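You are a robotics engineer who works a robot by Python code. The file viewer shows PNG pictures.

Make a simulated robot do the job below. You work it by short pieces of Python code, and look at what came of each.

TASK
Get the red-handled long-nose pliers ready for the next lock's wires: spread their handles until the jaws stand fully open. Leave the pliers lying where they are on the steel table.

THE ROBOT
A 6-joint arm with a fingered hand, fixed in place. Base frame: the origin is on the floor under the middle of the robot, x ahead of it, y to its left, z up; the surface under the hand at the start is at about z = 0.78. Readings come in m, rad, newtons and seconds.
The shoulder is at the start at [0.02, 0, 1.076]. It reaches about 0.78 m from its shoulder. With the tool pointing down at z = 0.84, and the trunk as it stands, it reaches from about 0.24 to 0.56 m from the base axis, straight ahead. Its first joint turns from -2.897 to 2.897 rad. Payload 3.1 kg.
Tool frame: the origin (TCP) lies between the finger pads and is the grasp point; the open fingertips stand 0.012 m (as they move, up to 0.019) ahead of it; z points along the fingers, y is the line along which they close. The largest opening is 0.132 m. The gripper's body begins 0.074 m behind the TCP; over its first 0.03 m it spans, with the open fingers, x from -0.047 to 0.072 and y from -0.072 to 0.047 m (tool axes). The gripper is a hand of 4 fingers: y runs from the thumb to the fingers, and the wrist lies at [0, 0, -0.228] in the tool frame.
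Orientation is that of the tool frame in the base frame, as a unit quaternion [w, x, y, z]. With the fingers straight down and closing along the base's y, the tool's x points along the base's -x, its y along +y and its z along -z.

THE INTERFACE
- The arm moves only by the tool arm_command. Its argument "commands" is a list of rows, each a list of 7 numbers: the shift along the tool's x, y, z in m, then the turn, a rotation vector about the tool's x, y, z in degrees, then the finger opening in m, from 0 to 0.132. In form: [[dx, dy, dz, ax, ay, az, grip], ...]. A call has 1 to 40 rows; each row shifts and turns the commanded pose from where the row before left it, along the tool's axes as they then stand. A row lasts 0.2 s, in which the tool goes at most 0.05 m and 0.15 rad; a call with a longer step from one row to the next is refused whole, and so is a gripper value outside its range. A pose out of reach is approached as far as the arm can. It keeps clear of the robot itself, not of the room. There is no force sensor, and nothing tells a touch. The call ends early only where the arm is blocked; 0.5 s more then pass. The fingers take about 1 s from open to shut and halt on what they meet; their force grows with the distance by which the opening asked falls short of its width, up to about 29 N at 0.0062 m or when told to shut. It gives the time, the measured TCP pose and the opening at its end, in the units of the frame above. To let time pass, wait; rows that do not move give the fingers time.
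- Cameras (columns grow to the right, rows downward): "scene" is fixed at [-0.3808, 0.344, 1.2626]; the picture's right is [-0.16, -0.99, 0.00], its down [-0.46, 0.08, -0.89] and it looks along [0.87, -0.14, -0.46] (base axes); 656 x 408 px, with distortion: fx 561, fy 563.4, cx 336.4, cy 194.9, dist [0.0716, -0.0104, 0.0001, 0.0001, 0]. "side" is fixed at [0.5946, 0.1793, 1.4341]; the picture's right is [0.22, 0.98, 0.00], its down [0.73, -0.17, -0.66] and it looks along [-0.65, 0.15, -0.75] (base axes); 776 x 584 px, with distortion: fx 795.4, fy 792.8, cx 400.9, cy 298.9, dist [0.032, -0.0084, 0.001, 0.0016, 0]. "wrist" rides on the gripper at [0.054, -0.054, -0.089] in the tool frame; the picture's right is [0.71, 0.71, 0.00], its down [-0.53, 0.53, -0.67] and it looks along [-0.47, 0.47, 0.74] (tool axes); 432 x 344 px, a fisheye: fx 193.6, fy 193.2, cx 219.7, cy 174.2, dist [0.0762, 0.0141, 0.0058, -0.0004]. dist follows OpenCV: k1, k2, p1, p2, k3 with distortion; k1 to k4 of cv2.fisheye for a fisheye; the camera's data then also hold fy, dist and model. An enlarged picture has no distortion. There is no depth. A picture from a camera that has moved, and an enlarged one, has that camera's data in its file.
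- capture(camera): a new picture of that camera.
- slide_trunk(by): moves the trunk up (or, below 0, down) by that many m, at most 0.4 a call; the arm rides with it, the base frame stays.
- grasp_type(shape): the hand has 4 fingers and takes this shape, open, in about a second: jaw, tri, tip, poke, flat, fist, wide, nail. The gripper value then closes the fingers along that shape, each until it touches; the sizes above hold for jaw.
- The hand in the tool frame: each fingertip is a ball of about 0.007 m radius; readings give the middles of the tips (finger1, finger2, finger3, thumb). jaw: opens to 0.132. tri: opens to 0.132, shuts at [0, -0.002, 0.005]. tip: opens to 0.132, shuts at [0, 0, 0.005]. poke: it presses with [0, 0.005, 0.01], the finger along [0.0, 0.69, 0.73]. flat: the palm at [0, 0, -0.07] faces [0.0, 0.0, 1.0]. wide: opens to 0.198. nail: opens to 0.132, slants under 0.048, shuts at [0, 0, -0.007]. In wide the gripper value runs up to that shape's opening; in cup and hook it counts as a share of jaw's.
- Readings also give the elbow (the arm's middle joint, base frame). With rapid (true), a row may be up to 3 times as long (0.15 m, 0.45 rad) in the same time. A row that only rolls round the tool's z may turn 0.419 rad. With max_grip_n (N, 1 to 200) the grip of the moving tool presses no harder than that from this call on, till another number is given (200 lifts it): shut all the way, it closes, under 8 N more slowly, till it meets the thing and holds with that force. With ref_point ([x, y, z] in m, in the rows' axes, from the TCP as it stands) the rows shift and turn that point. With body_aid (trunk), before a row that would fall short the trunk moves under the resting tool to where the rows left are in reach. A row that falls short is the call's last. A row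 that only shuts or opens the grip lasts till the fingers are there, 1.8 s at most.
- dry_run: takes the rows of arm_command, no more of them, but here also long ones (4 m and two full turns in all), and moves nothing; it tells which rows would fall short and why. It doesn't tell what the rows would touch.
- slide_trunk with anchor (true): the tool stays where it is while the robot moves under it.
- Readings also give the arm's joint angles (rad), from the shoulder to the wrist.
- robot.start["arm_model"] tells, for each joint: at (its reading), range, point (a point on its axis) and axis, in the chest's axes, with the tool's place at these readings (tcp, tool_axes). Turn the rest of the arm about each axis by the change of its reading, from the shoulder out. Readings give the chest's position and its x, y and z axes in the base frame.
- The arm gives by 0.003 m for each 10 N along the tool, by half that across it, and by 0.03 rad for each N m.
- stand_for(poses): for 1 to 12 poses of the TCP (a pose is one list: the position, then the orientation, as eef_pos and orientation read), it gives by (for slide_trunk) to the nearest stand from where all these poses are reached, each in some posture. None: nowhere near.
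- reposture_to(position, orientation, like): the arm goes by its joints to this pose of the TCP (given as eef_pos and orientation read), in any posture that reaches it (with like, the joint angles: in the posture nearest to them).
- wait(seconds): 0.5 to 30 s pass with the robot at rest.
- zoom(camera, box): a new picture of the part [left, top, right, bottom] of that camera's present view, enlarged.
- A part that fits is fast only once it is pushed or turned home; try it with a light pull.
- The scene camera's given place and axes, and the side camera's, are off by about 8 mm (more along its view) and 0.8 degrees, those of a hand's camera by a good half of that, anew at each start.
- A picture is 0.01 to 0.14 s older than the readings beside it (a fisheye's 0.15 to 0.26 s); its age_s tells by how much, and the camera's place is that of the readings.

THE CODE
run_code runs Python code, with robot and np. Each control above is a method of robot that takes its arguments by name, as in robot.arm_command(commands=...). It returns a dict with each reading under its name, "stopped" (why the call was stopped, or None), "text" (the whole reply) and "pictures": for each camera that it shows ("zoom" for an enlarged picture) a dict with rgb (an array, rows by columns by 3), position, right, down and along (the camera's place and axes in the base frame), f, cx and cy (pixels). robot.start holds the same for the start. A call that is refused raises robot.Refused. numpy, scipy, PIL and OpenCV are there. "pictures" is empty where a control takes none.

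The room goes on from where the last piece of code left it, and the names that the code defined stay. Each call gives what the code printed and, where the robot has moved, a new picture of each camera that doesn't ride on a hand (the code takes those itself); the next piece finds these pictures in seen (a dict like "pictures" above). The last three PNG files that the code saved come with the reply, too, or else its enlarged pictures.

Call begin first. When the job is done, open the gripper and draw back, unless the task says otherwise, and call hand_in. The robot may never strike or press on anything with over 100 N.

Request:
begin()

```text
The code runs in /workdir/runs/start0.
time_s: 0.0
eef_pos: [0.2921, 0.257, 1.0131]
orientation: [0.0, 0.0, 1.0, -0.001]
grip_width: 0.1319
shape: jaw
fingertips: [[0.0716, -0.0011, 0.0047], [-0.0001, 0.0729, 0.0049], [-0.072, -0.0007, 0.0051], [0.0, -0.0731, 0.0055]]
joint angles: [-0.759, 0.297, 0.0, 1.716, 0.0, 1.129, -0.812]
elbow: [0.1031, 0.0805, 1.3289]
trunk travel left (down, up): [-0.2, 0.186]
chest position: [0.0, 0.0019, 1.0749]
chest axes: [[1.0, 0.0, -0.0008], [0.0, 1.0, -0.0014], [0.0008, 0.0014, 1.0]]
at 0 s; pictures: scene, side
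```

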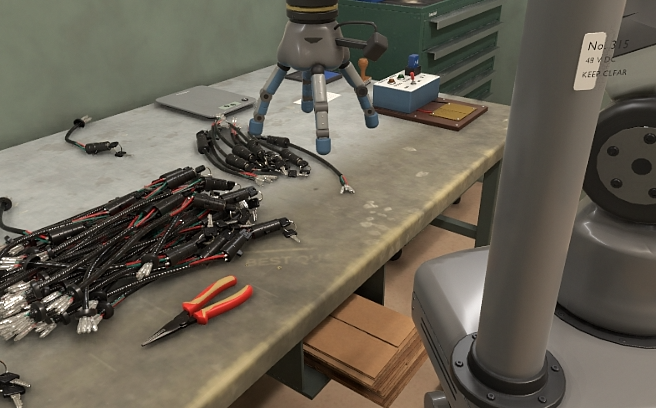

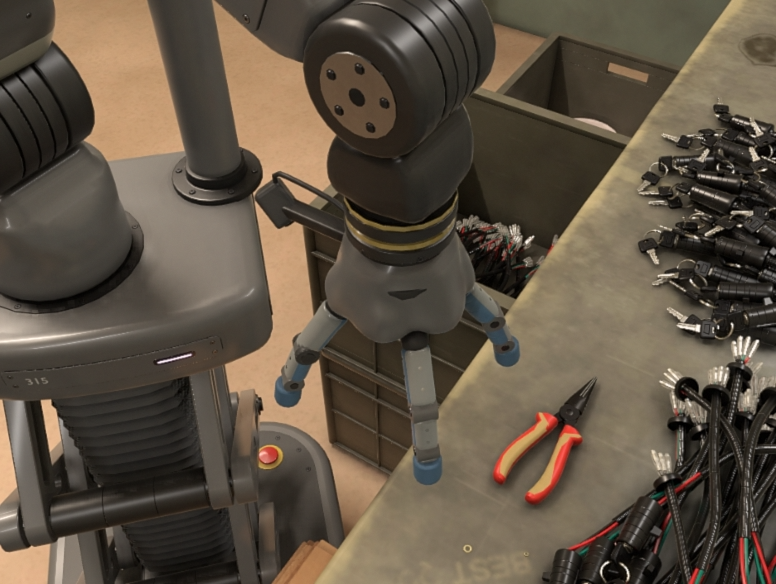

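```python
print(robot.start.keys())
print(robot.start['arm_model'])
for k,v in robot.start['pictures'].items():
    print(k,{a:b for a,b in v.items() if a!='rgb'})
z1=robot.zoom(camera='side',box=[470,360,630,520])
z2=robot.zoom(camera='scene',box=[125,255,275,365])
w=robot.capture(camera='wrist')
from PIL import Image
Image.fromarray(z1['pictures']['zoom']['rgb']).save('z1.png')
Image.fromarray(z2['pictures']['zoom']['rgb']).save('z2.png')
Image.fromarray(w['pictures']['wrist']['rgb']).save('w.png')
for r in (z1,z2,w):
    for k,v in r['pictures'].items():
        print(k,v['rgb'].shape,{a:b for a,b in v.items() if a!='rgb'})
```

```text
dict_keys(['stopped', 'text', 'time_s', 'eef_pos', 'orientation', 'grip_width', 'shape', 'fingertips', 'joint angles', 'elbow', 'trunk travel left (down, up)', 'chest position', 'chest axes', 'pictures', 'arm_model'])
{'at': [-0.75922, 0.2974, 0.0, 1.71531, 0.00017, 1.1287, -0.81175], 'range': [[-2.86234, 2.86234], [-1.46608, 2.05949], [0.0, 0.0], [0.03491, 2.56563], [-2.86234, 2.86234], [-2.00713, 2.00713], [-3.00197, 3.00197]], 'point': [[0.0193, -0.0013, -0.1504], [0.0192, -0.0015, 0.0007], [0.0366, 0.015, 0.0795], [0.1007, 0.0757, 0.2537], [0.1678, 0.1394, 0.2472], [0.2884, 0.2539, 0.1688], [0.2885, 0.254, 0.0988]], 'axis': [[0.0008, 0.0014, -1.0], [-0.6883, 0.7254, 0.0005], [0.0, 0.0, 0.0], [-0.6883, 0.7254, 0.0005], [0.6561, 0.6228, -0.4263], [-0.6882, 0.7255, 0.0007], [0.0008, 0.0017, -1.0]], 'slides': [False, False, False, False, False, False, False], 'tcp': [0.2886, 0.2543, -0.059], 'tool_axes': [[-1.0, 0.0, -0.0008], [0.0, 1.0, 0.0017], [0.0008, 0.0017, -1.0]]}
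scene {'position': array([-0.3808,  0.344 ,  1.2626]), 'right': array([-0.1629, -0.9866,  0.    ]), 'down': array([-0.4585,  0.0757, -0.8855]), 'along': array([ 0.8737, -0.1442, -0.4647]), 'f': 561.0, 'cx': 336.4, 'cy': 194.9, 'fy': 563.4, 'dist': array([ 0.0716, -0.0104,  0.0001,  0.0001,  0.    ]), 'model': 'radial', 'age_s': 0.041}
wrist {'position': array([0.2359, 0.2038, 1.1035]), 'right': array([-7.081e-01,  7.061e-01, -5.000e-04]), 'down': array([0.5261, 0.5279, 0.6668]), 'along': array([ 0.4712,  0.4719, -0.7452]), 'f': 193.6, 'cx': 219.7, 'cy': 174.2, 'fy': 193.2, 'dist': array([ 0.0762,  0.0141,  0.0058, -0.0004]), 'model': 'fisheye', 'age_s': 0.231}
side {'position': array([0.5946, 0.1793, 1.4341]), 'right': array([0.221 , 0.9753, 0.    ]), 'down': array([ 0.7285, -0.1651, -0.6648]), 'along': array([-0.6484,  0.1469, -0.747 ]), 'f': 795.4, 'cx': 400.9, 'cy': 298.9, 'fy': 792.8, 'dist': array([ 0.032 , -0.0084,  0.001 ,  0.0016,  0.    ]), 'model': 'radial', 'age_s': 0.048}
zoom (584, 776, 3) {'position': array([0.5946, 0.1793, 1.4341]), 'right': array([0.221 , 0.9753, 0.    ]), 'down': array([ 0.7285, -0.1651, -0.6648]), 'along': array([-0.6484,  0.1469, -0.747 ]), 'f': 2900.3, 'cx': -153.3, 'cy': -222.4, 'age_s': 0.048}
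zoom (412, 656, 3) {'position': array([-0.3808,  0.344 ,  1.2626]), 'right': array([-0.1629, -0.9866,  0.    ]), 'down': array([-0.4585,  0.0757, -0.8855]), 'along': array([ 0.8737, -0.1442, -0.4647]), 'f': 2120.1, 'cx': 838.4, 'cy': -223.9, 'age_s': 0.041}
wrist (344, 432, 3) {'position': array([0.2359, 0.2038, 1.1035]), 'right': array([-7.081e-01,  7.061e-01, -5.000e-04]), 'down': array([0.5261, 0.5279, 0.6668]), 'along': array([ 0.4712,  0.4719, -0.7452]), 'f': 193.6, 'cx': 219.7, 'cy': 174.2, 'fy': 193.2, 'dist': array([ 0.0762,  0.0141,  0.0058, -0.0004]), 'model': 'fisheye', 'age_s': 0.231}
at 0 s; pictures: z1.png, z2.png, w.png
```

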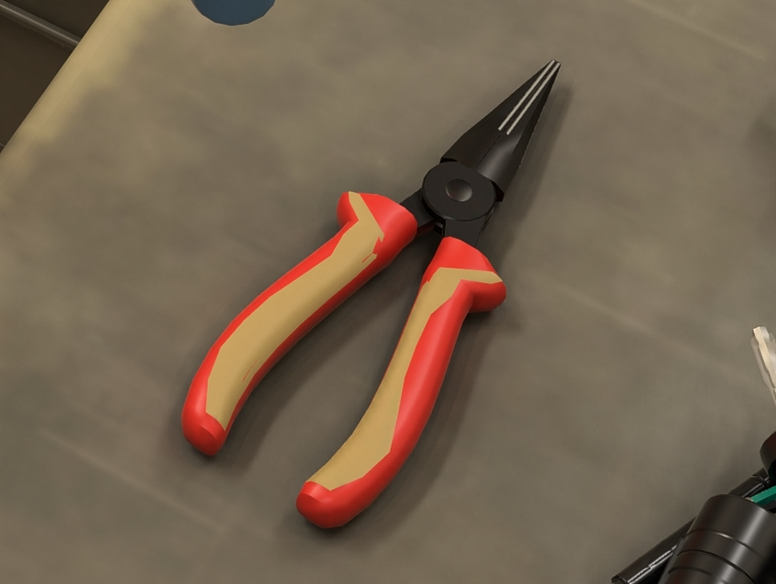

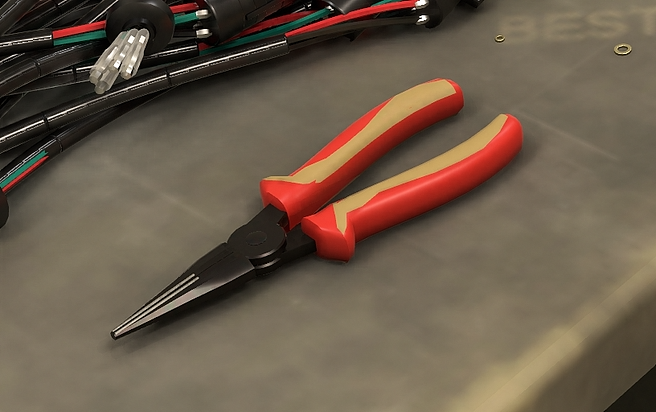

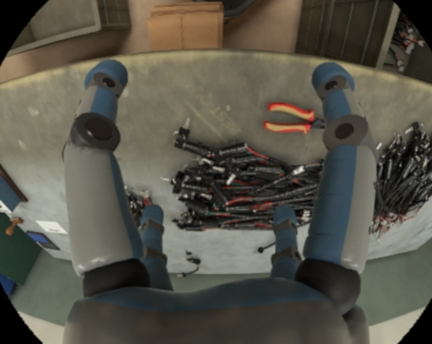

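```python
import cv2
from scipy.spatial.transform import Rotation as R
np.set_printoptions(precision=4,suppress=True)
def ray(p,u,v):
    if p.get('model')=='fisheye':
        K=np.array([[p['f'],0,p['cx']],[0,p['fy'],p['cy']],[0,0,1]])
        x,y=cv2.fisheye.undistortPoints(np.array([[[u,v]]],float),K,np.array(p['dist'],float))[0,0]
    elif p.get('model')=='radial':
        K=np.array([[p['f'],0,p['cx']],[0,p['fy'],p['cy']],[0,0,1]])
        x,y=cv2.undistortPoints(np.array([[[u,v]]],float),K,np.array(p['dist'],float))[0,0]
    else:
        x=(u-p['cx'])/p['f'];y=(v-p['cy'])/p.get('fy',p['f'])
    d=x*p['right']+y*p['down']+p['along']
    return np.array(p['position']),d/np.linalg.norm(d)
def tri(rs):
    A=np.zeros((3,3));b=np.zeros(3)
    for o,d in rs:
        M=np.eye(3)-np.outer(d,d);A+=M;b+=M@o
    x=np.linalg.solve(A,b)
    return x,[np.linalg.norm(np.cross(x-o,d)) for o,d in rs]
def onz(p,u,v,z):
    o,d=ray(p,u,v);return o+d*(z-o[2])/d[2]
def proj(p,X):
    d=np.array(X)-p['position'];c=np.array([d@p['right'],d@p['down'],d@p['along']])
    if p.get('model')=='fisheye':
        K=np.array([[p['f'],0,p['cx']],[0,p['fy'],p['cy']],[0,0,1]])
        return cv2.fisheye.projectPoints(c.reshape(1,1,3),np.zeros(3),np.zeros(3),K,np.array(p['dist'],float))[0][0,0]
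    if p.get('model')=='radial':
        K=np.array([[p['f'],0,p['cx']],[0,p['fy'],p['cy']],[0,0,1]])
        return cv2.projectPoints(c.reshape(1,1,3),np.zeros(3),np.zeros(3),K,np.array(p['dist'],float))[0][0,0]
    return np.array([p['cx']+p['f']*c[0]/c[2],p['cy']+p.get('fy',p['f'])*c[1]/c[2]])
S0=z1['pictures']['zoom'];C0=z2['pictures']['zoom']
for n,a,b in [('tip',(556,62),(113,336)),('piv',(459,190),(256,238)),('A',(205,435),(512,125)),('B',(320,505),(452,88))]:
    print(n,tri([ray(S0,*a),ray(C0,*b)]), onz(S0,*a,0.79),onz(C0,*b,0.79))
W0=w['pictures']['wrist']
print(onz(W0,268,107,0.79),onz(W0,265,125,0.79))
print(robot.start['text'])
```

```text
tip (array([0.173 , 0.4838, 0.781 ]), [np.float64(0.006980265520749385), np.float64(0.006980265520749267)]) [0.1799 0.4721 0.79  ] [0.1661 0.4883 0.79  ]
piv (array([0.2098, 0.4408, 0.7853]), [np.float64(0.007118845899319916), np.float64(0.0071188458993199505)]) [0.2133 0.4314 0.79  ] [0.2075 0.447  0.79  ]
A (array([0.2639, 0.3531, 0.7827]), [np.float64(0.006822814133776145), np.float64(0.006822814133776062)]) [0.2674 0.3443 0.79  ] [0.2566 0.3596 0.79  ]
B (array([0.2889, 0.3748, 0.7838]), [np.float64(0.006924462568905473), np.float64(0.006924462568905464)]) [0.2918 0.3659 0.79  ] [0.2832 0.3811 0.79  ]
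[0.2657 0.351  0.79  ] [0.2911 0.3753 0.79  ]
time_s: 0.0
eef_pos: [0.2921, 0.257, 1.0131]
orientation: [0.0, 0.0, 1.0, -0.001]
grip_width: 0.1319
shape: jaw
fingertips: [[0.0716, -0.0011, 0.0047], [-0.0001, 0.0729, 0.0049], [-0.072, -0.0007, 0.0051], [0.0, -0.0731, 0.0055]]
joint angles: [-0.759, 0.297, 0.0, 1.716, 0.0, 1.129, -0.812]
elbow: [0.1031, 0.0805, 1.3289]
trunk travel left (down, up): [-0.2, 0.186]
chest position: [0.0, 0.0019, 1.0749]
chest axes: [[1.0, 0.0, -0.0008], [0.0, 1.0, -0.0014], [0.0008, 0.0014, 1.0]]
at 0 s; pictures: none, as the robot has not moved
```

```python
def show(r):
    print({k:(np.round(r[k],4).tolist() if k not in('stopped','shape') else r[k]) for k in ('stopped','time_s','eef_pos','orientation','grip_width','shape','fingertips','joint angles')})
def save(r,name,cam=None):
    p=r['pictures'][cam or list(r['pictures'])[0]]
    Image.fromarray(p['rgb']).save(name);return p
r=robot.arm_command(commands=[[0,0,0,0,0,0,0.0]]);show(r)
save(robot.zoom(camera='scene',box=[220,10,420,180]),'a.png','zoom')
r=robot.grasp_type(shape='tip');show(r)
r=robot.arm_command(commands=[[0,0,0,0,0,0,0.0]]);show(r)
save(robot.zoom(camera='scene',box=[220,10,420,180]),'b.png','zoom')
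```

```text
{'stopped': None, 'time_s': 6.2, 'eef_pos': [0.2885, 0.257, 1.0156], 'orientation': [-0.001, 0.0, 1.0, -0.001], 'grip_width': 0.0256, 'shape': 'jaw', 'fingertips': [[0.0058, 0.0, 0.0071], [0.0003, 0.0083, 0.0067], [-0.0062, -0.0004, 0.0066], [-0.0005, -0.0368, 0.0056]], 'joint angles': [-0.759, 0.291, 0.0, 1.719, 0.0, 1.131, -0.812]}
{'stopped': None, 'time_s': 8.0, 'eef_pos': [0.2884, 0.257, 1.0156], 'orientation': [-0.001, 0.0, 1.0, -0.001], 'grip_width': 0.1313, 'shape': 'tip', 'fingertips': [[0.0895, 0.0001, -0.0031], [-0.0005, 0.0678, 0.007], [-0.0871, 0.0005, -0.0005], [-0.0004, -0.0702, 0.0066]], 'joint angles': [-0.759, 0.291, 0.0, 1.719, 0.0, 1.133, -0.812]}
{'stopped': None, 'time_s': 13.5, 'eef_pos': [0.2884, 0.257, 1.0156], 'orientation': [-0.001, 0.0, 1.0, -0.001], 'grip_width': 0.0363, 'shape': 'tip', 'fingertips': [[0.0968, 0.0003, -0.0096], [0.0008, 0.0038, 0.0042], [-0.0916, 0.0002, -0.0062], [0.0001, -0.0455, 0.0049]], 'joint angles': [-0.759, 0.291, 0.0, 1.719, 0.0, 1.131, -0.812]}
at 14 s; pictures: scene, side, a.png, b.png
```

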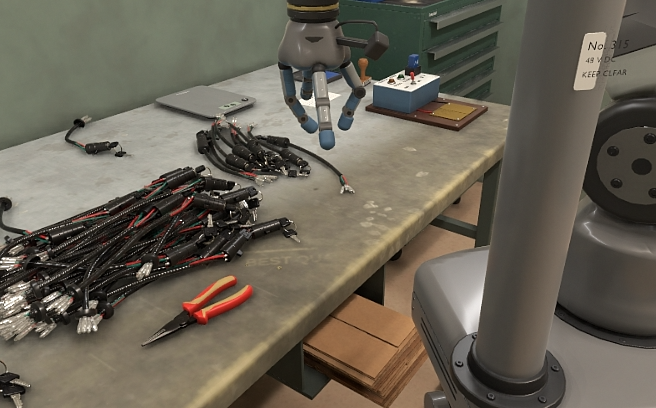

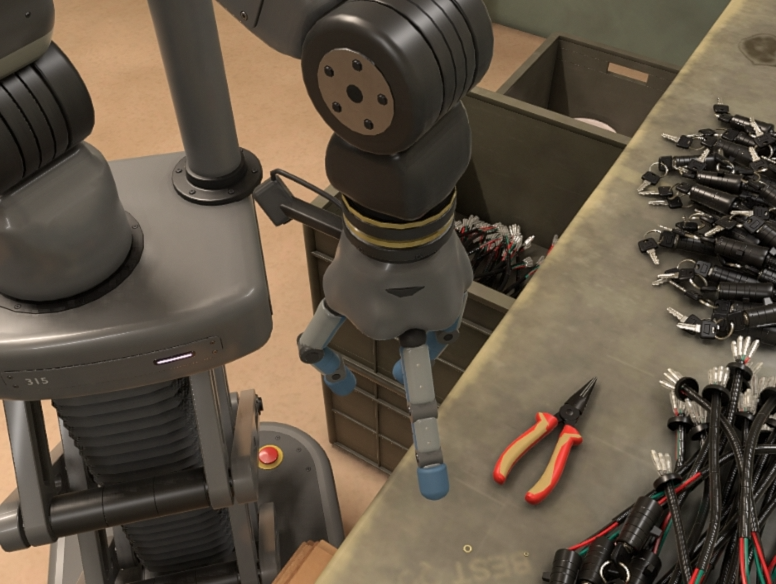

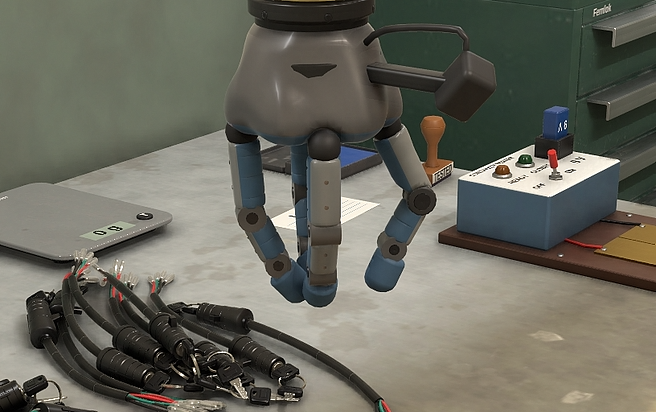

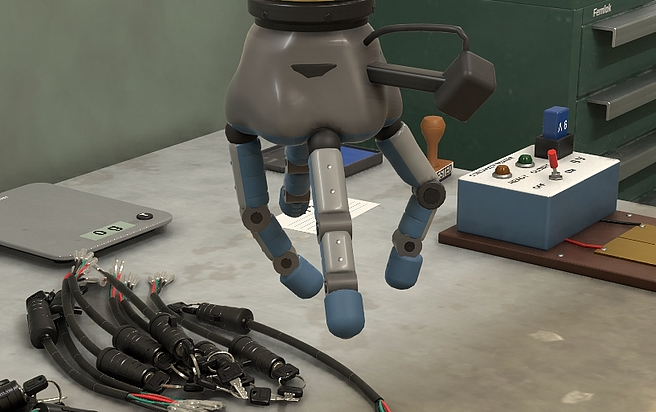

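```python
r=robot.wait(seconds=2);show(r);print(r['text'])
for g in (0.08,0.05,0.03,0.015,0.005,0.0):
    r=robot.arm_command(commands=[[0,0,0,0,0,0,g]]);print(g,r['time_s'],r['grip_width'],r['fingertips'])
save(robot.zoom(camera='scene',box=[220,10,420,180]),'b.png','zoom')
save(robot.capture(camera='wrist'),'w.png','wrist')
```

```text
{'stopped': None, 'time_s': 17.5, 'eef_pos': [0.2884, 0.257, 1.0156], 'orientation': [-0.001, 0.0, 1.0, -0.001], 'grip_width': 0.0, 'shape': 'tip', 'fingertips': [[0.0845, 0.0002, 0.0005], [0.0008, 0.0038, 0.0042], [-0.0812, -0.0001, 0.0024], [0.001, -0.0036, 0.0039]], 'joint angles': [-0.759, 0.291, 0.0, 1.719, 0.0, 1.131, -0.812]}
time_s: 17.5
eef_pos: [0.2884, 0.257, 1.0156]
orientation: [-0.001, 0.0, 1.0, -0.001]
grip_width: 0.0
shape: tip
fingertips: [[0.0845, 0.0002, 0.0005], [0.0008, 0.0038, 0.0042], [-0.0812, -0.0001, 0.0024], [0.001, -0.0036, 0.0039]]
joint angles: [-0.759, 0.291, 0.0, 1.719, 0.0, 1.131, -0.812]
elbow: [0.1009, 0.0783, 1.328]
trunk travel left (down, up): [-0.2, 0.186]
chest position: [0.0, 0.0019, 1.0749]
chest axes: [[1.0, 0.0, -0.0008], [0.0, 1.0, -0.0014], [0.0008, 0.0014, 1.0]]
0.08 19.0 0.0799 [[0.0954, -0.0007, -0.0097], [0.0, 0.0459, 0.0049], [-0.0923, 0.0007, -0.0052], [-0.0002, -0.0467, 0.0045]]
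0.05 20.3 0.0491 [[0.0967, 0.0002, -0.0107], [0.0004, 0.0312, 0.0053], [-0.0962, -0.0003, -0.0086], [-0.0003, -0.0309, 0.0044]]
0.03 21.8 0.0305 [[0.0953, 0.0, -0.0098], [0.0004, 0.021, 0.0048], [-0.0959, -0.0001, -0.01], [-0.0006, -0.0221, 0.0048]]
0.015 23.1 0.0157 [[0.095, 0.0004, -0.0078], [-0.0007, 0.0135, 0.005], [-0.0941, 0.0007, -0.0066], [-0.0001, -0.0137, 0.0048]]
0.005 24.2 0.004 [[0.0945, 0.0003, -0.007], [0.0004, 0.0083, 0.0049], [-0.0941, 0.0007, -0.0066], [0.0004, -0.009, 0.0054]]
0.0 25.1 0.0 [[0.0909, 0.0, -0.005], [0.0005, 0.0044, 0.0049], [-0.0889, 0.0003, -0.0033], [0.0002, -0.0029, 0.005]]
at 25 s; pictures: scene, side, b.png, w.png
```

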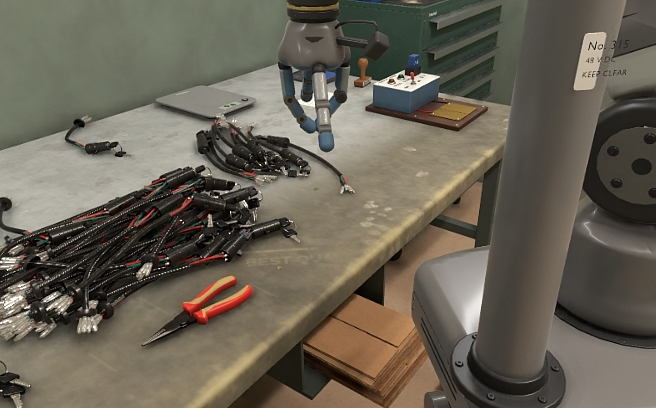

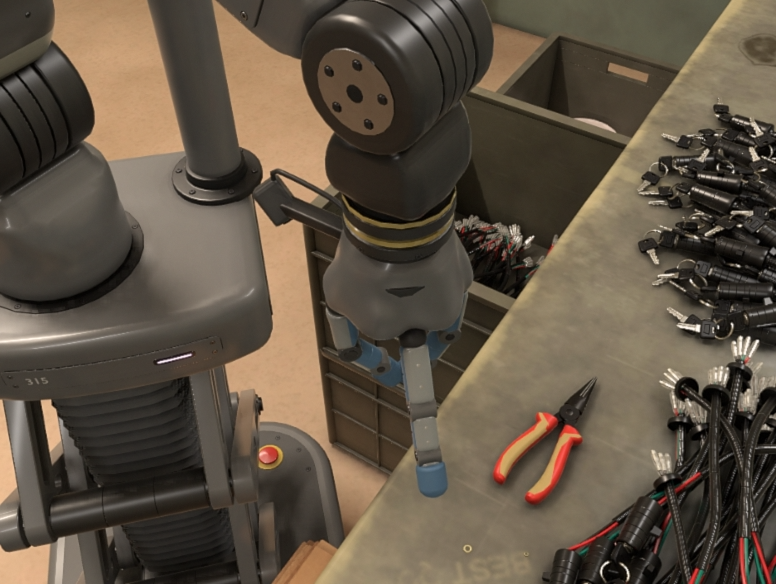

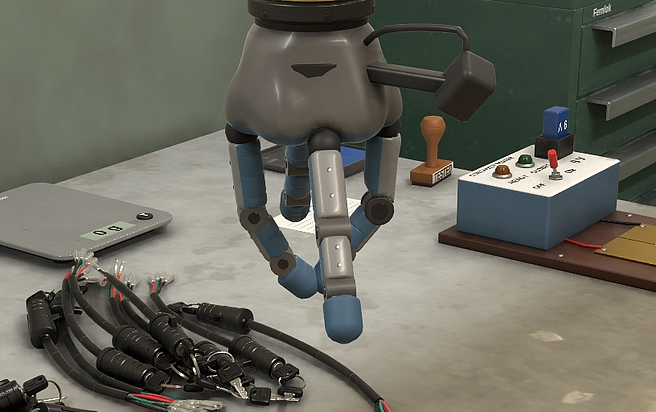

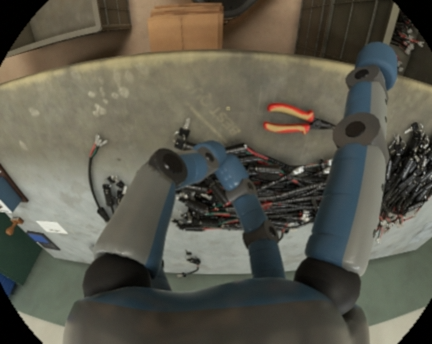

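```python
state={'r':r}
def rotm(q): return R.from_quat([q[1],q[2],q[3],q[0]]).as_matrix()
def Rdown(yang):
    a=np.radians(yang);y=np.array([np.cos(a),np.sin(a),0]);z=np.array([0,0,-1.]);return np.c_[np.cross(y,z),y,z]
def rows_to(p0,R0,p1,R1,g,step=0.03,astep=6):
    rv=R.from_matrix(R0.T@R1).as_rotvec()
    n=int(max(1,np.ceil(np.linalg.norm(p1-p0)/step),np.ceil(np.degrees(np.linalg.norm(rv))/astep)))
    rows=[];Rc=R0.copy();dR=R.from_rotvec(rv/n).as_matrix()
    for i in range(n):
        rows.append(list(Rc.T@(p1-p0)/n)+list(np.degrees(rv/n))+[g]);Rc=Rc@dR
    return [[float(x) for x in row] for row in rows]
def cmd(rows,**k):
    r=robot.arm_command(commands=rows,**k);state['r']=r
    if r['stopped']:print('STOPPED',r['stopped'])
    return r
def goto(p,Rm,g,step=0.03,astep=6,dry=False):
    r=state['r'];rows=rows_to(np.array(r['eef_pos']),rotm(r['orientation']),np.array(p,float),Rm,g,step,astep)
    if dry: return robot.dry_run(commands=rows)
    return cmd(rows)
r=robot.grasp_type(shape='jaw');state['r']=r;show(r)
print(goto([0.265,0.378,0.89],Rdown(41),0.132,dry=True)['text'])
print(goto([0.265,0.378,0.785],Rdown(41),0.132,dry=True)['text'])
r=goto([0.265,0.378,0.89],Rdown(41),0.132);show(r)
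r=robot.wait(seconds=1);state['r']=r;show(r)
W1=save(robot.capture(camera='wrist'),'w.png','wrist')
```

```text
{'stopped': None, 'time_s': 26.0, 'eef_pos': [0.2884, 0.257, 1.0156], 'orientation': [-0.001, 0.0, 1.0, -0.001], 'grip_width': 0.1317, 'shape': 'jaw', 'fingertips': [[0.0732, 0.0, 0.0051], [-0.0007, 0.0649, 0.0083], [-0.0736, -0.0003, 0.0066], [0.0, -0.0672, 0.0081]], 'joint angles': [-0.759, 0.291, 0.0, 1.719, 0.0, 1.131, -0.812]}
every row is in reach
fingertips at the last pose, as now bent (base frame): [[0.218, 0.432, 0.885], [0.315, 0.42, 0.881], [0.314, 0.322, 0.884], [0.215, 0.333, 0.882]]
every row is in reach
fingertips at the last pose, as now bent (base frame): [[0.219, 0.433, 0.78], [0.316, 0.42, 0.776], [0.315, 0.322, 0.779], [0.215, 0.333, 0.777]]
{'stopped': None, 'time_s': 28.4, 'eef_pos': [0.2655, 0.3781, 0.8904], 'orientation': [0.0, 0.415, 0.91, -0.001], 'grip_width': 0.1321, 'shape': 'jaw', 'fingertips': [[0.0732, 0.0, 0.0051], [0.0006, 0.0722, 0.0055], [-0.0717, 0.0001, 0.0074], [-0.0007, -0.0725, 0.0057]], 'joint angles': [-0.993, 0.745, 0.0, 1.468, 0.0, 0.927, 0.278]}
{'stopped': None, 'time_s': 29.4, 'eef_pos': [0.2657, 0.3781, 0.8906], 'orientation': [0.0, 0.415, 0.91, 0.0], 'grip_width': 0.1321, 'shape': 'jaw', 'fingertips': [[0.0732, 0.0, 0.0051], [0.0006, 0.0722, 0.0055], [-0.0717, 0.0001, 0.0074], [-0.0007, -0.0725, 0.0057]], 'joint angles': [-0.991, 0.744, 0.0, 1.47, 0.0, 0.923, 0.276]}
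at 29 s; pictures: scene, side, w.png
```

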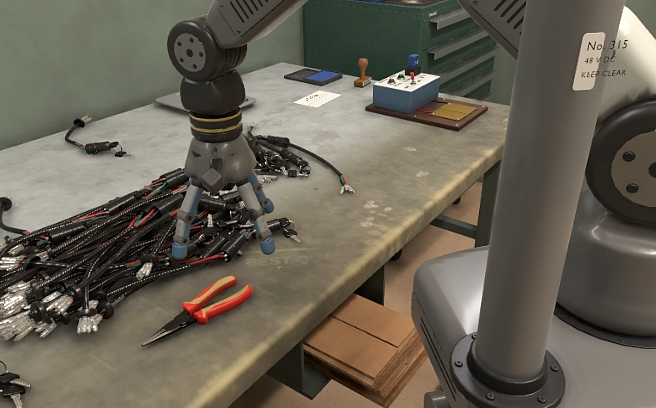

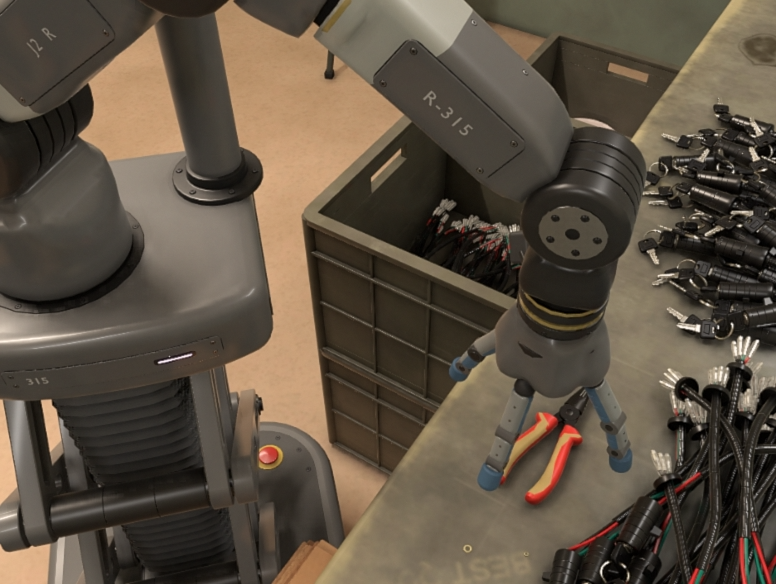

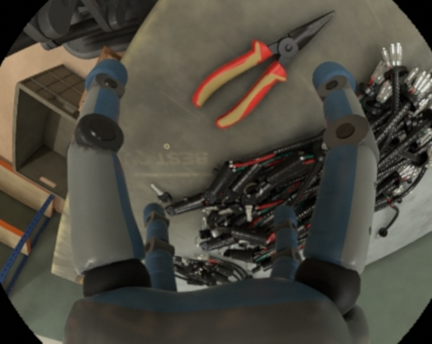

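```python
def wz(box,name):
    return save(robot.zoom(camera='wrist',box=box),name,'zoom')
V1=wz([180,0,350,140],'v1.png');print({a:b for a,b in V1.items() if a!='rgb'},V1['rgb'].shape)
r=goto([0.265-0.04*0.757,0.378-0.04*0.654,0.86],Rdown(41),0.132);r=robot.wait(seconds=0.5);state['r']=r;show(r)
W2=save(robot.capture(camera='wrist'),'w2.png','wrist')
V2=wz([180,10,390,180],'v2.png')
```

```text
{'position': array([0.1901, 0.3828, 0.9782]), 'right': array([0.0684, 0.9976, 0.0016]), 'down': array([ 0.7415, -0.0519,  0.669 ]), 'along': array([ 0.6675, -0.0446, -0.7433]), 'f': 348.8, 'cx': 90.7, 'cy': 475.7, 'age_s': 0.237} (432, 432, 3)
{'stopped': None, 'time_s': 30.9, 'eef_pos': [0.2356, 0.3495, 0.8596], 'orientation': [0.001, 0.415, 0.91, 0.0], 'grip_width': 0.1321, 'shape': 'jaw', 'fingertips': [[0.0732, 0.0, 0.0051], [0.0006, 0.0722, 0.0055], [-0.0717, 0.0001, 0.0074], [-0.0007, -0.0725, 0.0057]], 'joint angles': [-1.019, 0.691, 0.0, 1.709, 0.0, 0.738, 0.304]}
at 31 s; pictures: scene, side, v1.png, w2.png, v2.png
```

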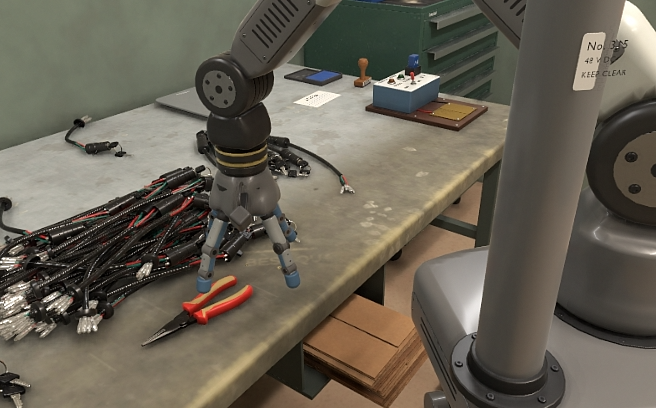

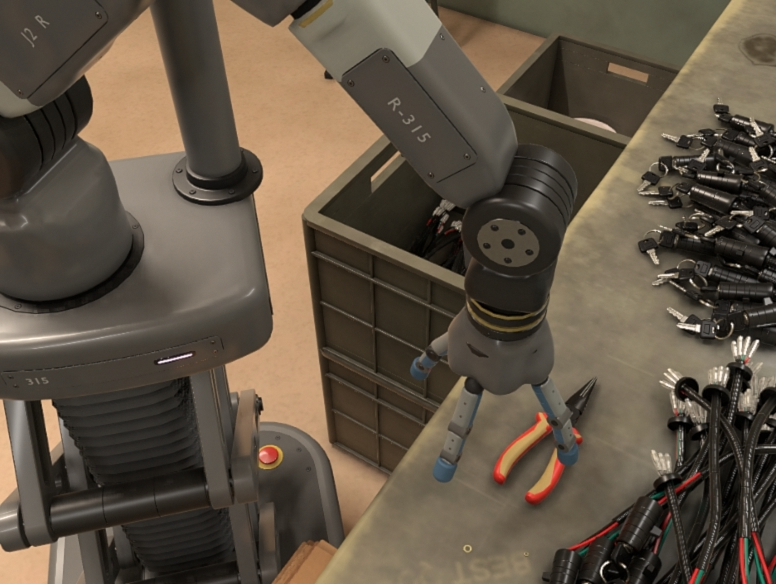

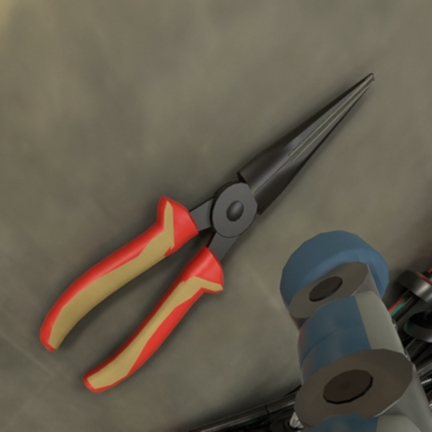

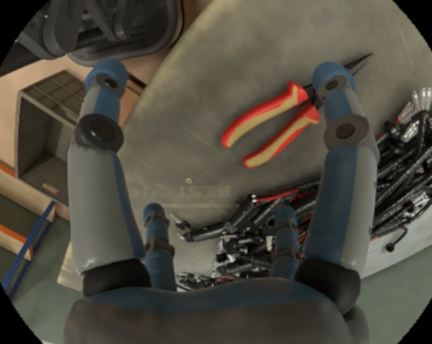

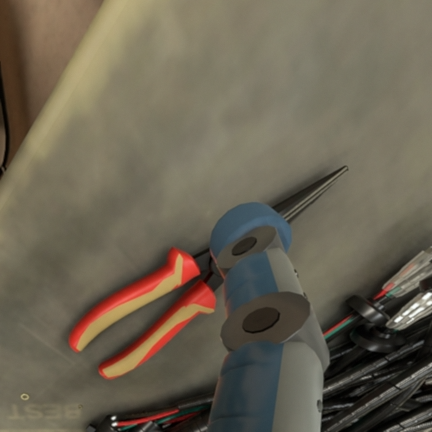

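```python
def rest(t=0.5):
    r=robot.wait(seconds=t);state['r']=r;return r
def boxof(p,pts,m=12):
    uv=np.array([proj(p,X) for X in pts]);lo=uv.min(0)-m;hi=uv.max(0)+m
    H,Wd=p['rgb'].shape[:2]
    return [int(max(0,lo[0])),int(max(0,lo[1])),int(min(Wd,hi[0])),int(min(H,hi[1]))]
PTS=[[0.173,0.484,0.783],[0.264,0.353,0.783],[0.289,0.375,0.783]]
def ortho(p,z,c=(0.235,0.41),ang=131,size=(0.26,0.2),res=4000):
    # u: along pliers toward tip (right), v: down = right-hand side
    a=np.radians(ang);eu=np.array([np.cos(a),np.sin(a),0]);ev=np.array([np.sin(a),-np.cos(a),0])
    Wd,H=int(size[0]*res),int(size[1]*res)
    uu,vv=np.meshgrid((np.arange(Wd)-Wd/2)/res,(np.arange(H)-H/2)/res)
    X=np.array([c[0],c[1],z])+uu[...,None]*eu+vv[...,None]*ev
    d=X-p['position'];cc=np.stack([d@p['right'],d@p['down'],d@p['along']],-1)
    x=cc[...,0]/cc[...,2];y=cc[...,1]/cc[...,2]
    if p.get('model')=='fisheye':
        rr=np.hypot(x,y);th=np.arctan(rr);k=p['dist'];s=th*(1+k[0]*th**2+k[1]*th**4+k[2]*th**6+k[3]*th**8)/np.maximum(rr,1e-9);x=x*s;y=y*s
    elif p.get('model')=='radial':
        r2=x*x+y*y;k=p['dist'];s=1+k[0]*r2+k[1]*r2*r2
        x,y=x*s+2*k[2]*x*y+k[3]*(r2+2*x*x),y*s+k[2]*(r2+2*y*y)+2*k[3]*x*y
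    im=cv2.remap(p['rgb'],(p['cx']+p['f']*x).astype('f4'),(p['cy']+p.get('fy',p['f'])*y).astype('f4'),cv2.INTER_CUBIC)
    return im
goto([0.25,0.365,0.90],Rdown(41),0.132)
goto([0.32,0.385,0.90],Rdown(41),0.132);r=rest();show(r)
W3=robot.capture(camera='wrist')['pictures']['wrist']
b=boxof(W3,PTS);print(b)
V3=wz(b,'v3.png')
goto([0.25,0.31,0.89],Rdown(-49),0.132);r=rest();show(r)
W4=robot.capture(camera='wrist')['pictures']['wrist']
b=boxof(W4,PTS);print(b)
V4=wz(b,'v4.png')
Image.fromarray(np.hstack([W3['rgb'],W4['rgb']])).save('w34.png')
```

```text
{'stopped': None, 'time_s': 33.4, 'eef_pos': [0.3208, 0.3845, 0.9], 'orientation': [0.001, 0.415, 0.91, 0.0], 'grip_width': 0.1321, 'shape': 'jaw', 'fingertips': [[0.0732, 0.0, 0.0051], [0.0006, 0.0722, 0.0055], [-0.0717, 0.0001, 0.0074], [-0.0007, -0.0725, 0.0057]], 'joint angles': [-0.906, 0.871, 0.0, 1.19, 0.0, 1.075, 0.188]}
[171, 0, 336, 84]
{'stopped': None, 'time_s': 37.2, 'eef_pos': [0.251, 0.3093, 0.8896], 'orientation': [0.0, 0.936, 0.352, 0.0], 'grip_width': 0.1321, 'shape': 'jaw', 'fingertips': [[0.0732, 0.0, 0.0051], [0.0006, 0.0722, 0.0055], [-0.0717, 0.0001, 0.0074], [-0.0007, -0.0725, 0.0057]], 'joint angles': [-0.93, 0.557, 0.0, 1.824, 0.0, 0.759, 1.782]}
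[97, 0, 269, 73]
at 37 s; pictures: scene, side, v3.png, v4.png, w34.png
```

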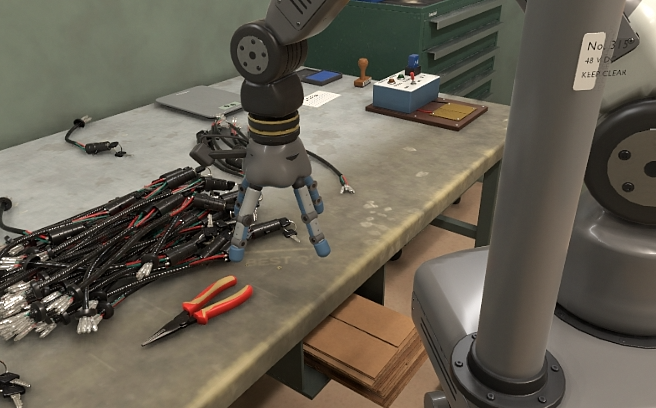

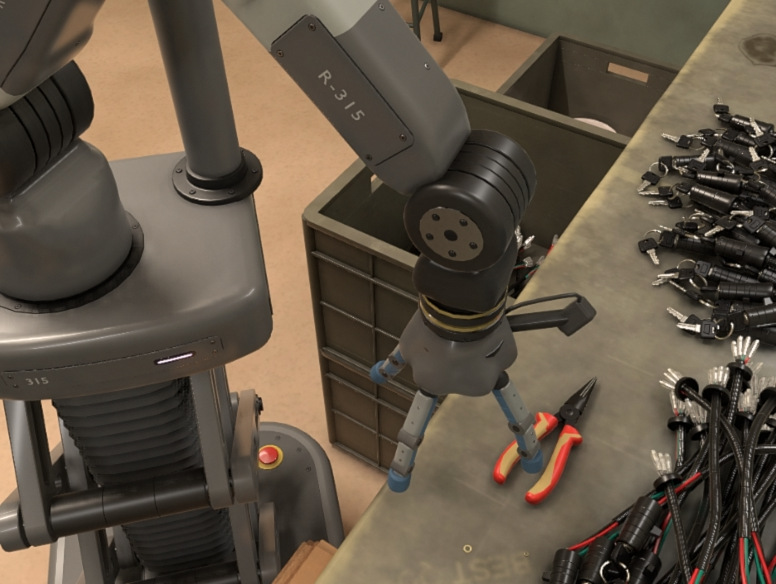

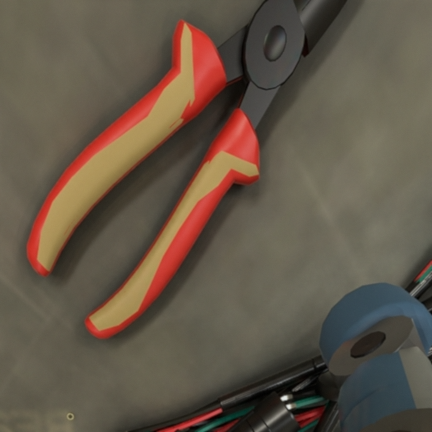

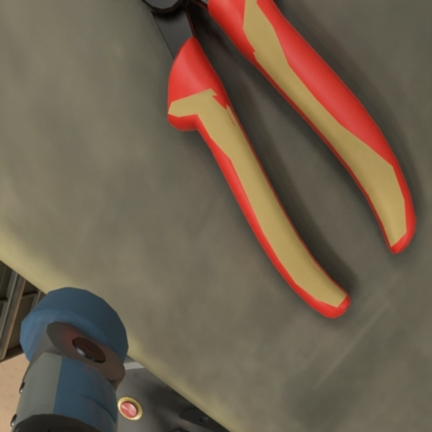

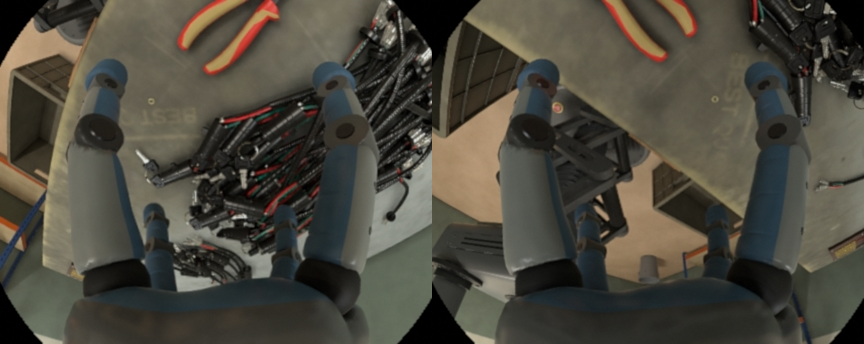

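```python
print('washer',tri([ray(W1,167,146.5),ray(W2,189,181),ray(W3,151,101.5),ray(W4,715-432,99.5),ray(V2,25,397),ray(V3,70,416.5)]))
print('washer side',onz(seen['side'],467.5,548.5,0.775))
print('pivot',tri([ray(V1,235,211),ray(V3,275,43)]))
print('tip',tri([ray(V1,372,76),ray(V2,346,168)]))
ims=[ortho(p,0.787,c=(0.245,0.40),size=(0.2,0.1)) for p in (V1,V3,V4,S0)]
def grid(im,res=4000):
    im=im.copy();H,Wd=im.shape[:2]
    for k in range(-20,21):
        x=int(Wd/2+k*0.01*res);y=int(H/2+k*0.01*res)
        col=(0,255,255) if k==0 else (255,255,255)
        ov=im.copy();cv2.line(ov,(x,0),(x,H),col,1);cv2.line(ov,(0,y),(Wd,y),col,1)
        im=cv2.addWeighted(ov,0.6 if k==0 else 0.2,im,0.4 if k==0 else 0.8,0)
    return im
ims=[grid(i) for i in ims]
Image.fromarray(np.vstack([np.hstack(ims[:2]),np.hstack(ims[2:])])).save('o.png')
```

```text
washer (array([0.3109, 0.3204, 0.7956]), [np.float64(0.007067371685402795), np.float64(0.012080459385235052), np.float64(0.007638211611896677), np.float64(0.003514861697962455), np.float64(0.011611048262430963), np.float64(0.0394715853625428)])
washer side [0.3175 0.3009 0.775 ]
pivot (array([0.2095, 0.4411, 0.7968]), [np.float64(0.0007806450311358165), np.float64(0.0007806450311358654)])
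tip (array([0.1743, 0.4871, 0.7854]), [np.float64(0.0005299339285911393), np.float64(0.0005299339285910204)])
at 37 s; pictures: o.png
```

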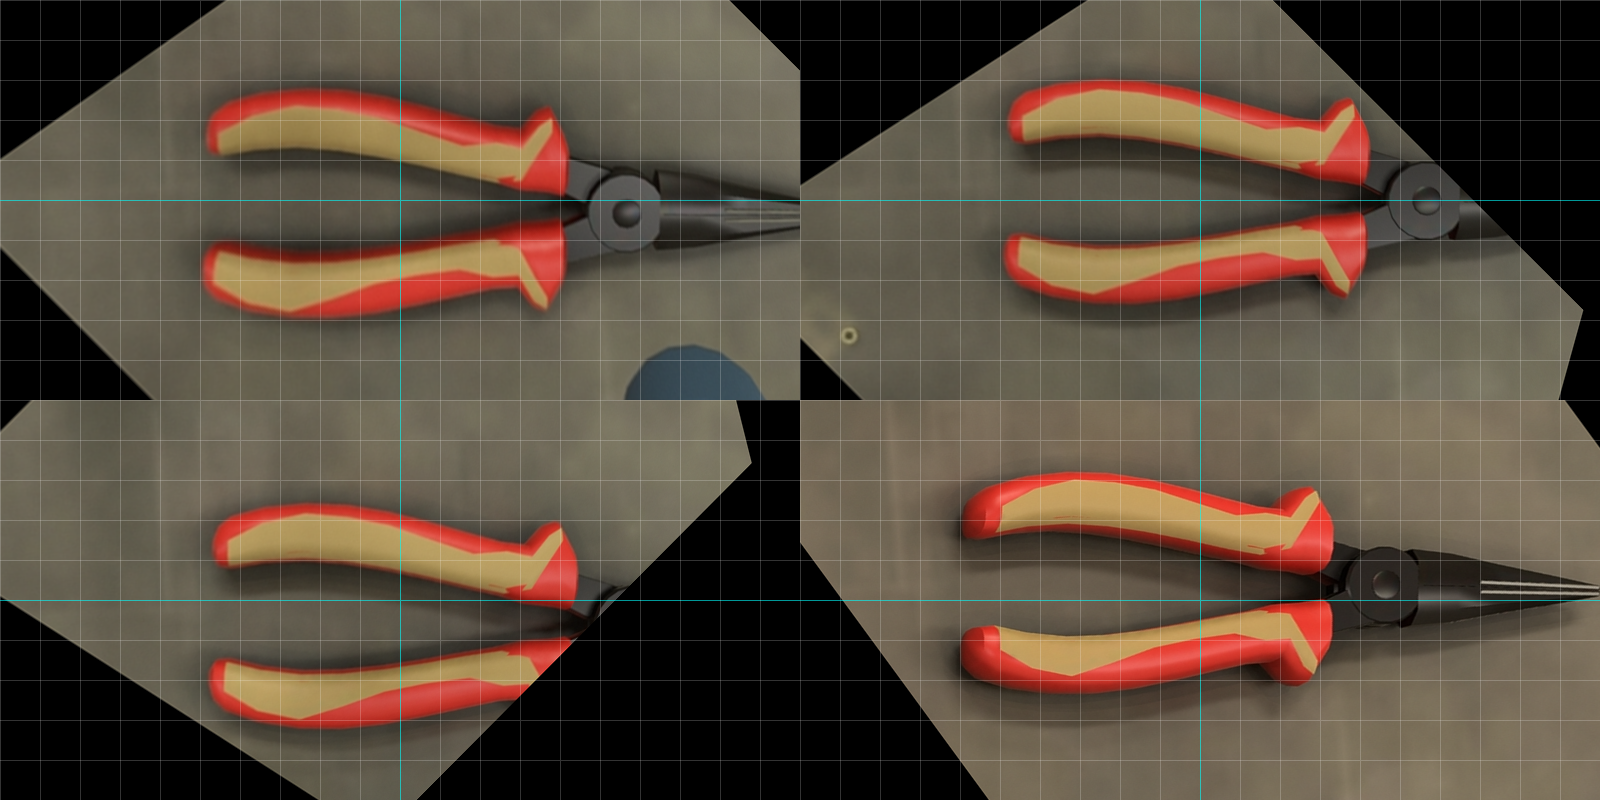

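```python
from scipy.optimize import least_squares
SIDE=robot.start['pictures']['side'];SCENE=robot.start['pictures']['scene']
def blob(p,u,v,rad=4):
    im=p['rgb'].astype(float)[...,:2].sum(-1);u0,v0=int(round(u)),int(round(v))
    s=im[v0-rad:v0+rad+1,u0-rad:u0+rad+1];s=np.clip(s-np.median(s)-8,0,None)
    yy,xx=np.mgrid[-rad:rad+1,-rad:rad+1];return (u0+(s*xx).sum()/s.sum(),v0+(s*yy).sum()/s.sum())
obs=[('wash','w',W1,blob(W1,167,146.5)),('wash','w',W2,blob(W2,189,181)),('wash','w',W3,blob(W3,151,101.5)),('wash','w',W4,blob(W4,283,99.5)),('wash','w',V2,blob(V2,25,397,6)),('wash','w',W0,blob(W0,228,108,3)),
('wash','s',SIDE,blob(SIDE,467.5,548.5,6)),('wash','c',C0,(622.5,50)),
('piv','w',V1,(235,211)),('piv','w',V3,(275,43)),('piv','s',S0,(459,190)),('piv','c',C0,(256,238)),
('tip','w',V1,(372,76)),('tip','w',V2,(346,168)),('tip','s',S0,(556,62)),('tip','c',C0,(113,336)),
('w2','w',V3,(70,416.5)),('w2','c',C0,(500,39)),('w2','s',SIDE,blob(SIDE,526,554,3)),
('Ag','w',V1,(166,201)),('Ag','w',V3,(185,22)),('Ag','w',V4,(169,111)),('Ag','s',S0,(350,193)),
('Ae','w',V1,(49,344)),('Ae','w',V3,(37,259)),('Ae','w',V4,(337,307)),('Ae','s',S0,(206,412)),
]
obs=[o for o in obs if o[0] not in('Ae',)]
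for o in obs[:7]:print(o[3])
names=sorted(set(o[0] for o in obs))
def corr(p,e):
    M=np.c_[p['right'],p['down'],p['along']];q=dict(p);M2=M@R.from_rotvec(e[3:]).as_matrix()
    q['position']=p['position']+M@e[:3];q['right'],q['down'],q['along']=M2.T;return q
def res(x,verbose=False):
    E={'w':x[:6],'s':x[6:12],'c':x[12:18]};P={n:x[18+3*i:21+3*i] for i,n in enumerate(names)};out=[]
    for n,c,p,uv in obs:
        o,d=ray(corr(p,E[c]),*uv);e=np.cross(P[n]-o,d);out+=list(e/0.0007)
        if verbose:print(n,c,round(np.linalg.norm(e)*1000,2))
    out+=list(E['w'][:3]/0.003)+list(E['w'][3:]/0.006)
    for c in 'sc':out+=list(E[c][:3]/0.006)+list(E[c][3:]/0.01)
    return np.array(out)
x0=np.r_[np.zeros(18),np.tile([0.25,0.4,0.78],len(names))]
sol=least_squares(res,x0);res(sol.x,True)
cov=np.linalg.inv(sol.jac.T@sol.jac);sd=np.sqrt(np.diag(cov))
E={'w':sol.x[:6],'s':sol.x[6:12],'c':sol.x[12:18]};print(E)
for i,n in enumerate(names):print(n,sol.x[18+3*i:21+3*i],sd[18+3*i:21+3*i])
```

```text
(np.float64(166.31762545899633), np.float64(145.8794369645043))
(np.float64(188.21439509954058), np.float64(180.239663093415))
(np.float64(150.75846153846155), np.float64(100.76923076923077))
(np.float64(282.50452488687785), np.float64(98.71380090497738))
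(np.float64(24.227749576988156), np.float64(396.4159052453469))
(np.float64(227.72804054054055), np.float64(107.53716216216216))
(np.float64(467.0806342015855), np.float64(548.0233295583239))
wash w 1.8
wash w 1.31
wash w 1.01
wash w 0.44
wash w 0.96
wash w 0.65
wash s 0.21
wash c 0.06
piv w 1.27
piv w 0.89
piv s 0.25
piv c 0.18
tip w 0.62
tip w 0.78
tip s 0.37
tip c 0.02
w2 w 0.1
w2 c 0.21
w2 s 0.29
Ag w 0.95
Ag w 0.85
Ag w 0.68
Ag s 0.22
{'w': array([ 0.0011,  0.0027,  0.0038,  0.003 ,  0.0071, -0.007 ]), 's': array([ 0.0044, -0.0027,  0.0009,  0.002 ,  0.0084,  0.0004]), 'c': array([ 0.0009, -0.0027, -0.    ,  0.0043,  0.0054,  0.0028])}
Ag [0.208  0.4134 0.7944] [0.0006 0.0007 0.0034]
piv [0.213  0.4425 0.7935] [0.0006 0.0007 0.0031]
tip [0.1771 0.4854 0.7886] [0.0007 0.001  0.0032]
w2 [0.3339 0.3572 0.7829] [0.0007 0.0006 0.0032]
wash [0.3181 0.31   0.7831] [0.0005 0.0005 0.003 ]
at 37 s; pictures: none, as the robot has not moved
```

```python
PIV=np.array([0.213,0.4425]);ANG=129.5
eu=np.array([np.cos(np.radians(ANG)),np.sin(np.radians(ANG))]);ev=np.array([eu[1],-eu[0]])
cc=PIV-0.05*eu
ims=[grid(ortho(corr(p,E[c]),0.791,c=cc,ang=ANG,size=(0.2,0.1))) for p,c in ((V1,'w'),(V3,'w'),(V4,'w'),(S0,'s'))]
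Image.fromarray(np.vstack([np.hstack(ims[:2]),np.hstack(ims[2:])])).save('o.png')
sd_=robot.zoom(camera='side',box=[430,320,720,584])['pictures']['zoom']
Image.fromarray(grid(ortho(corr(sd_,E['s']),0.79,c=cc,ang=ANG,size=(0.34,0.24),res=3000),3000)).save('o2.png')
```

```text
at 37 s; pictures: o.png, o2.png
```

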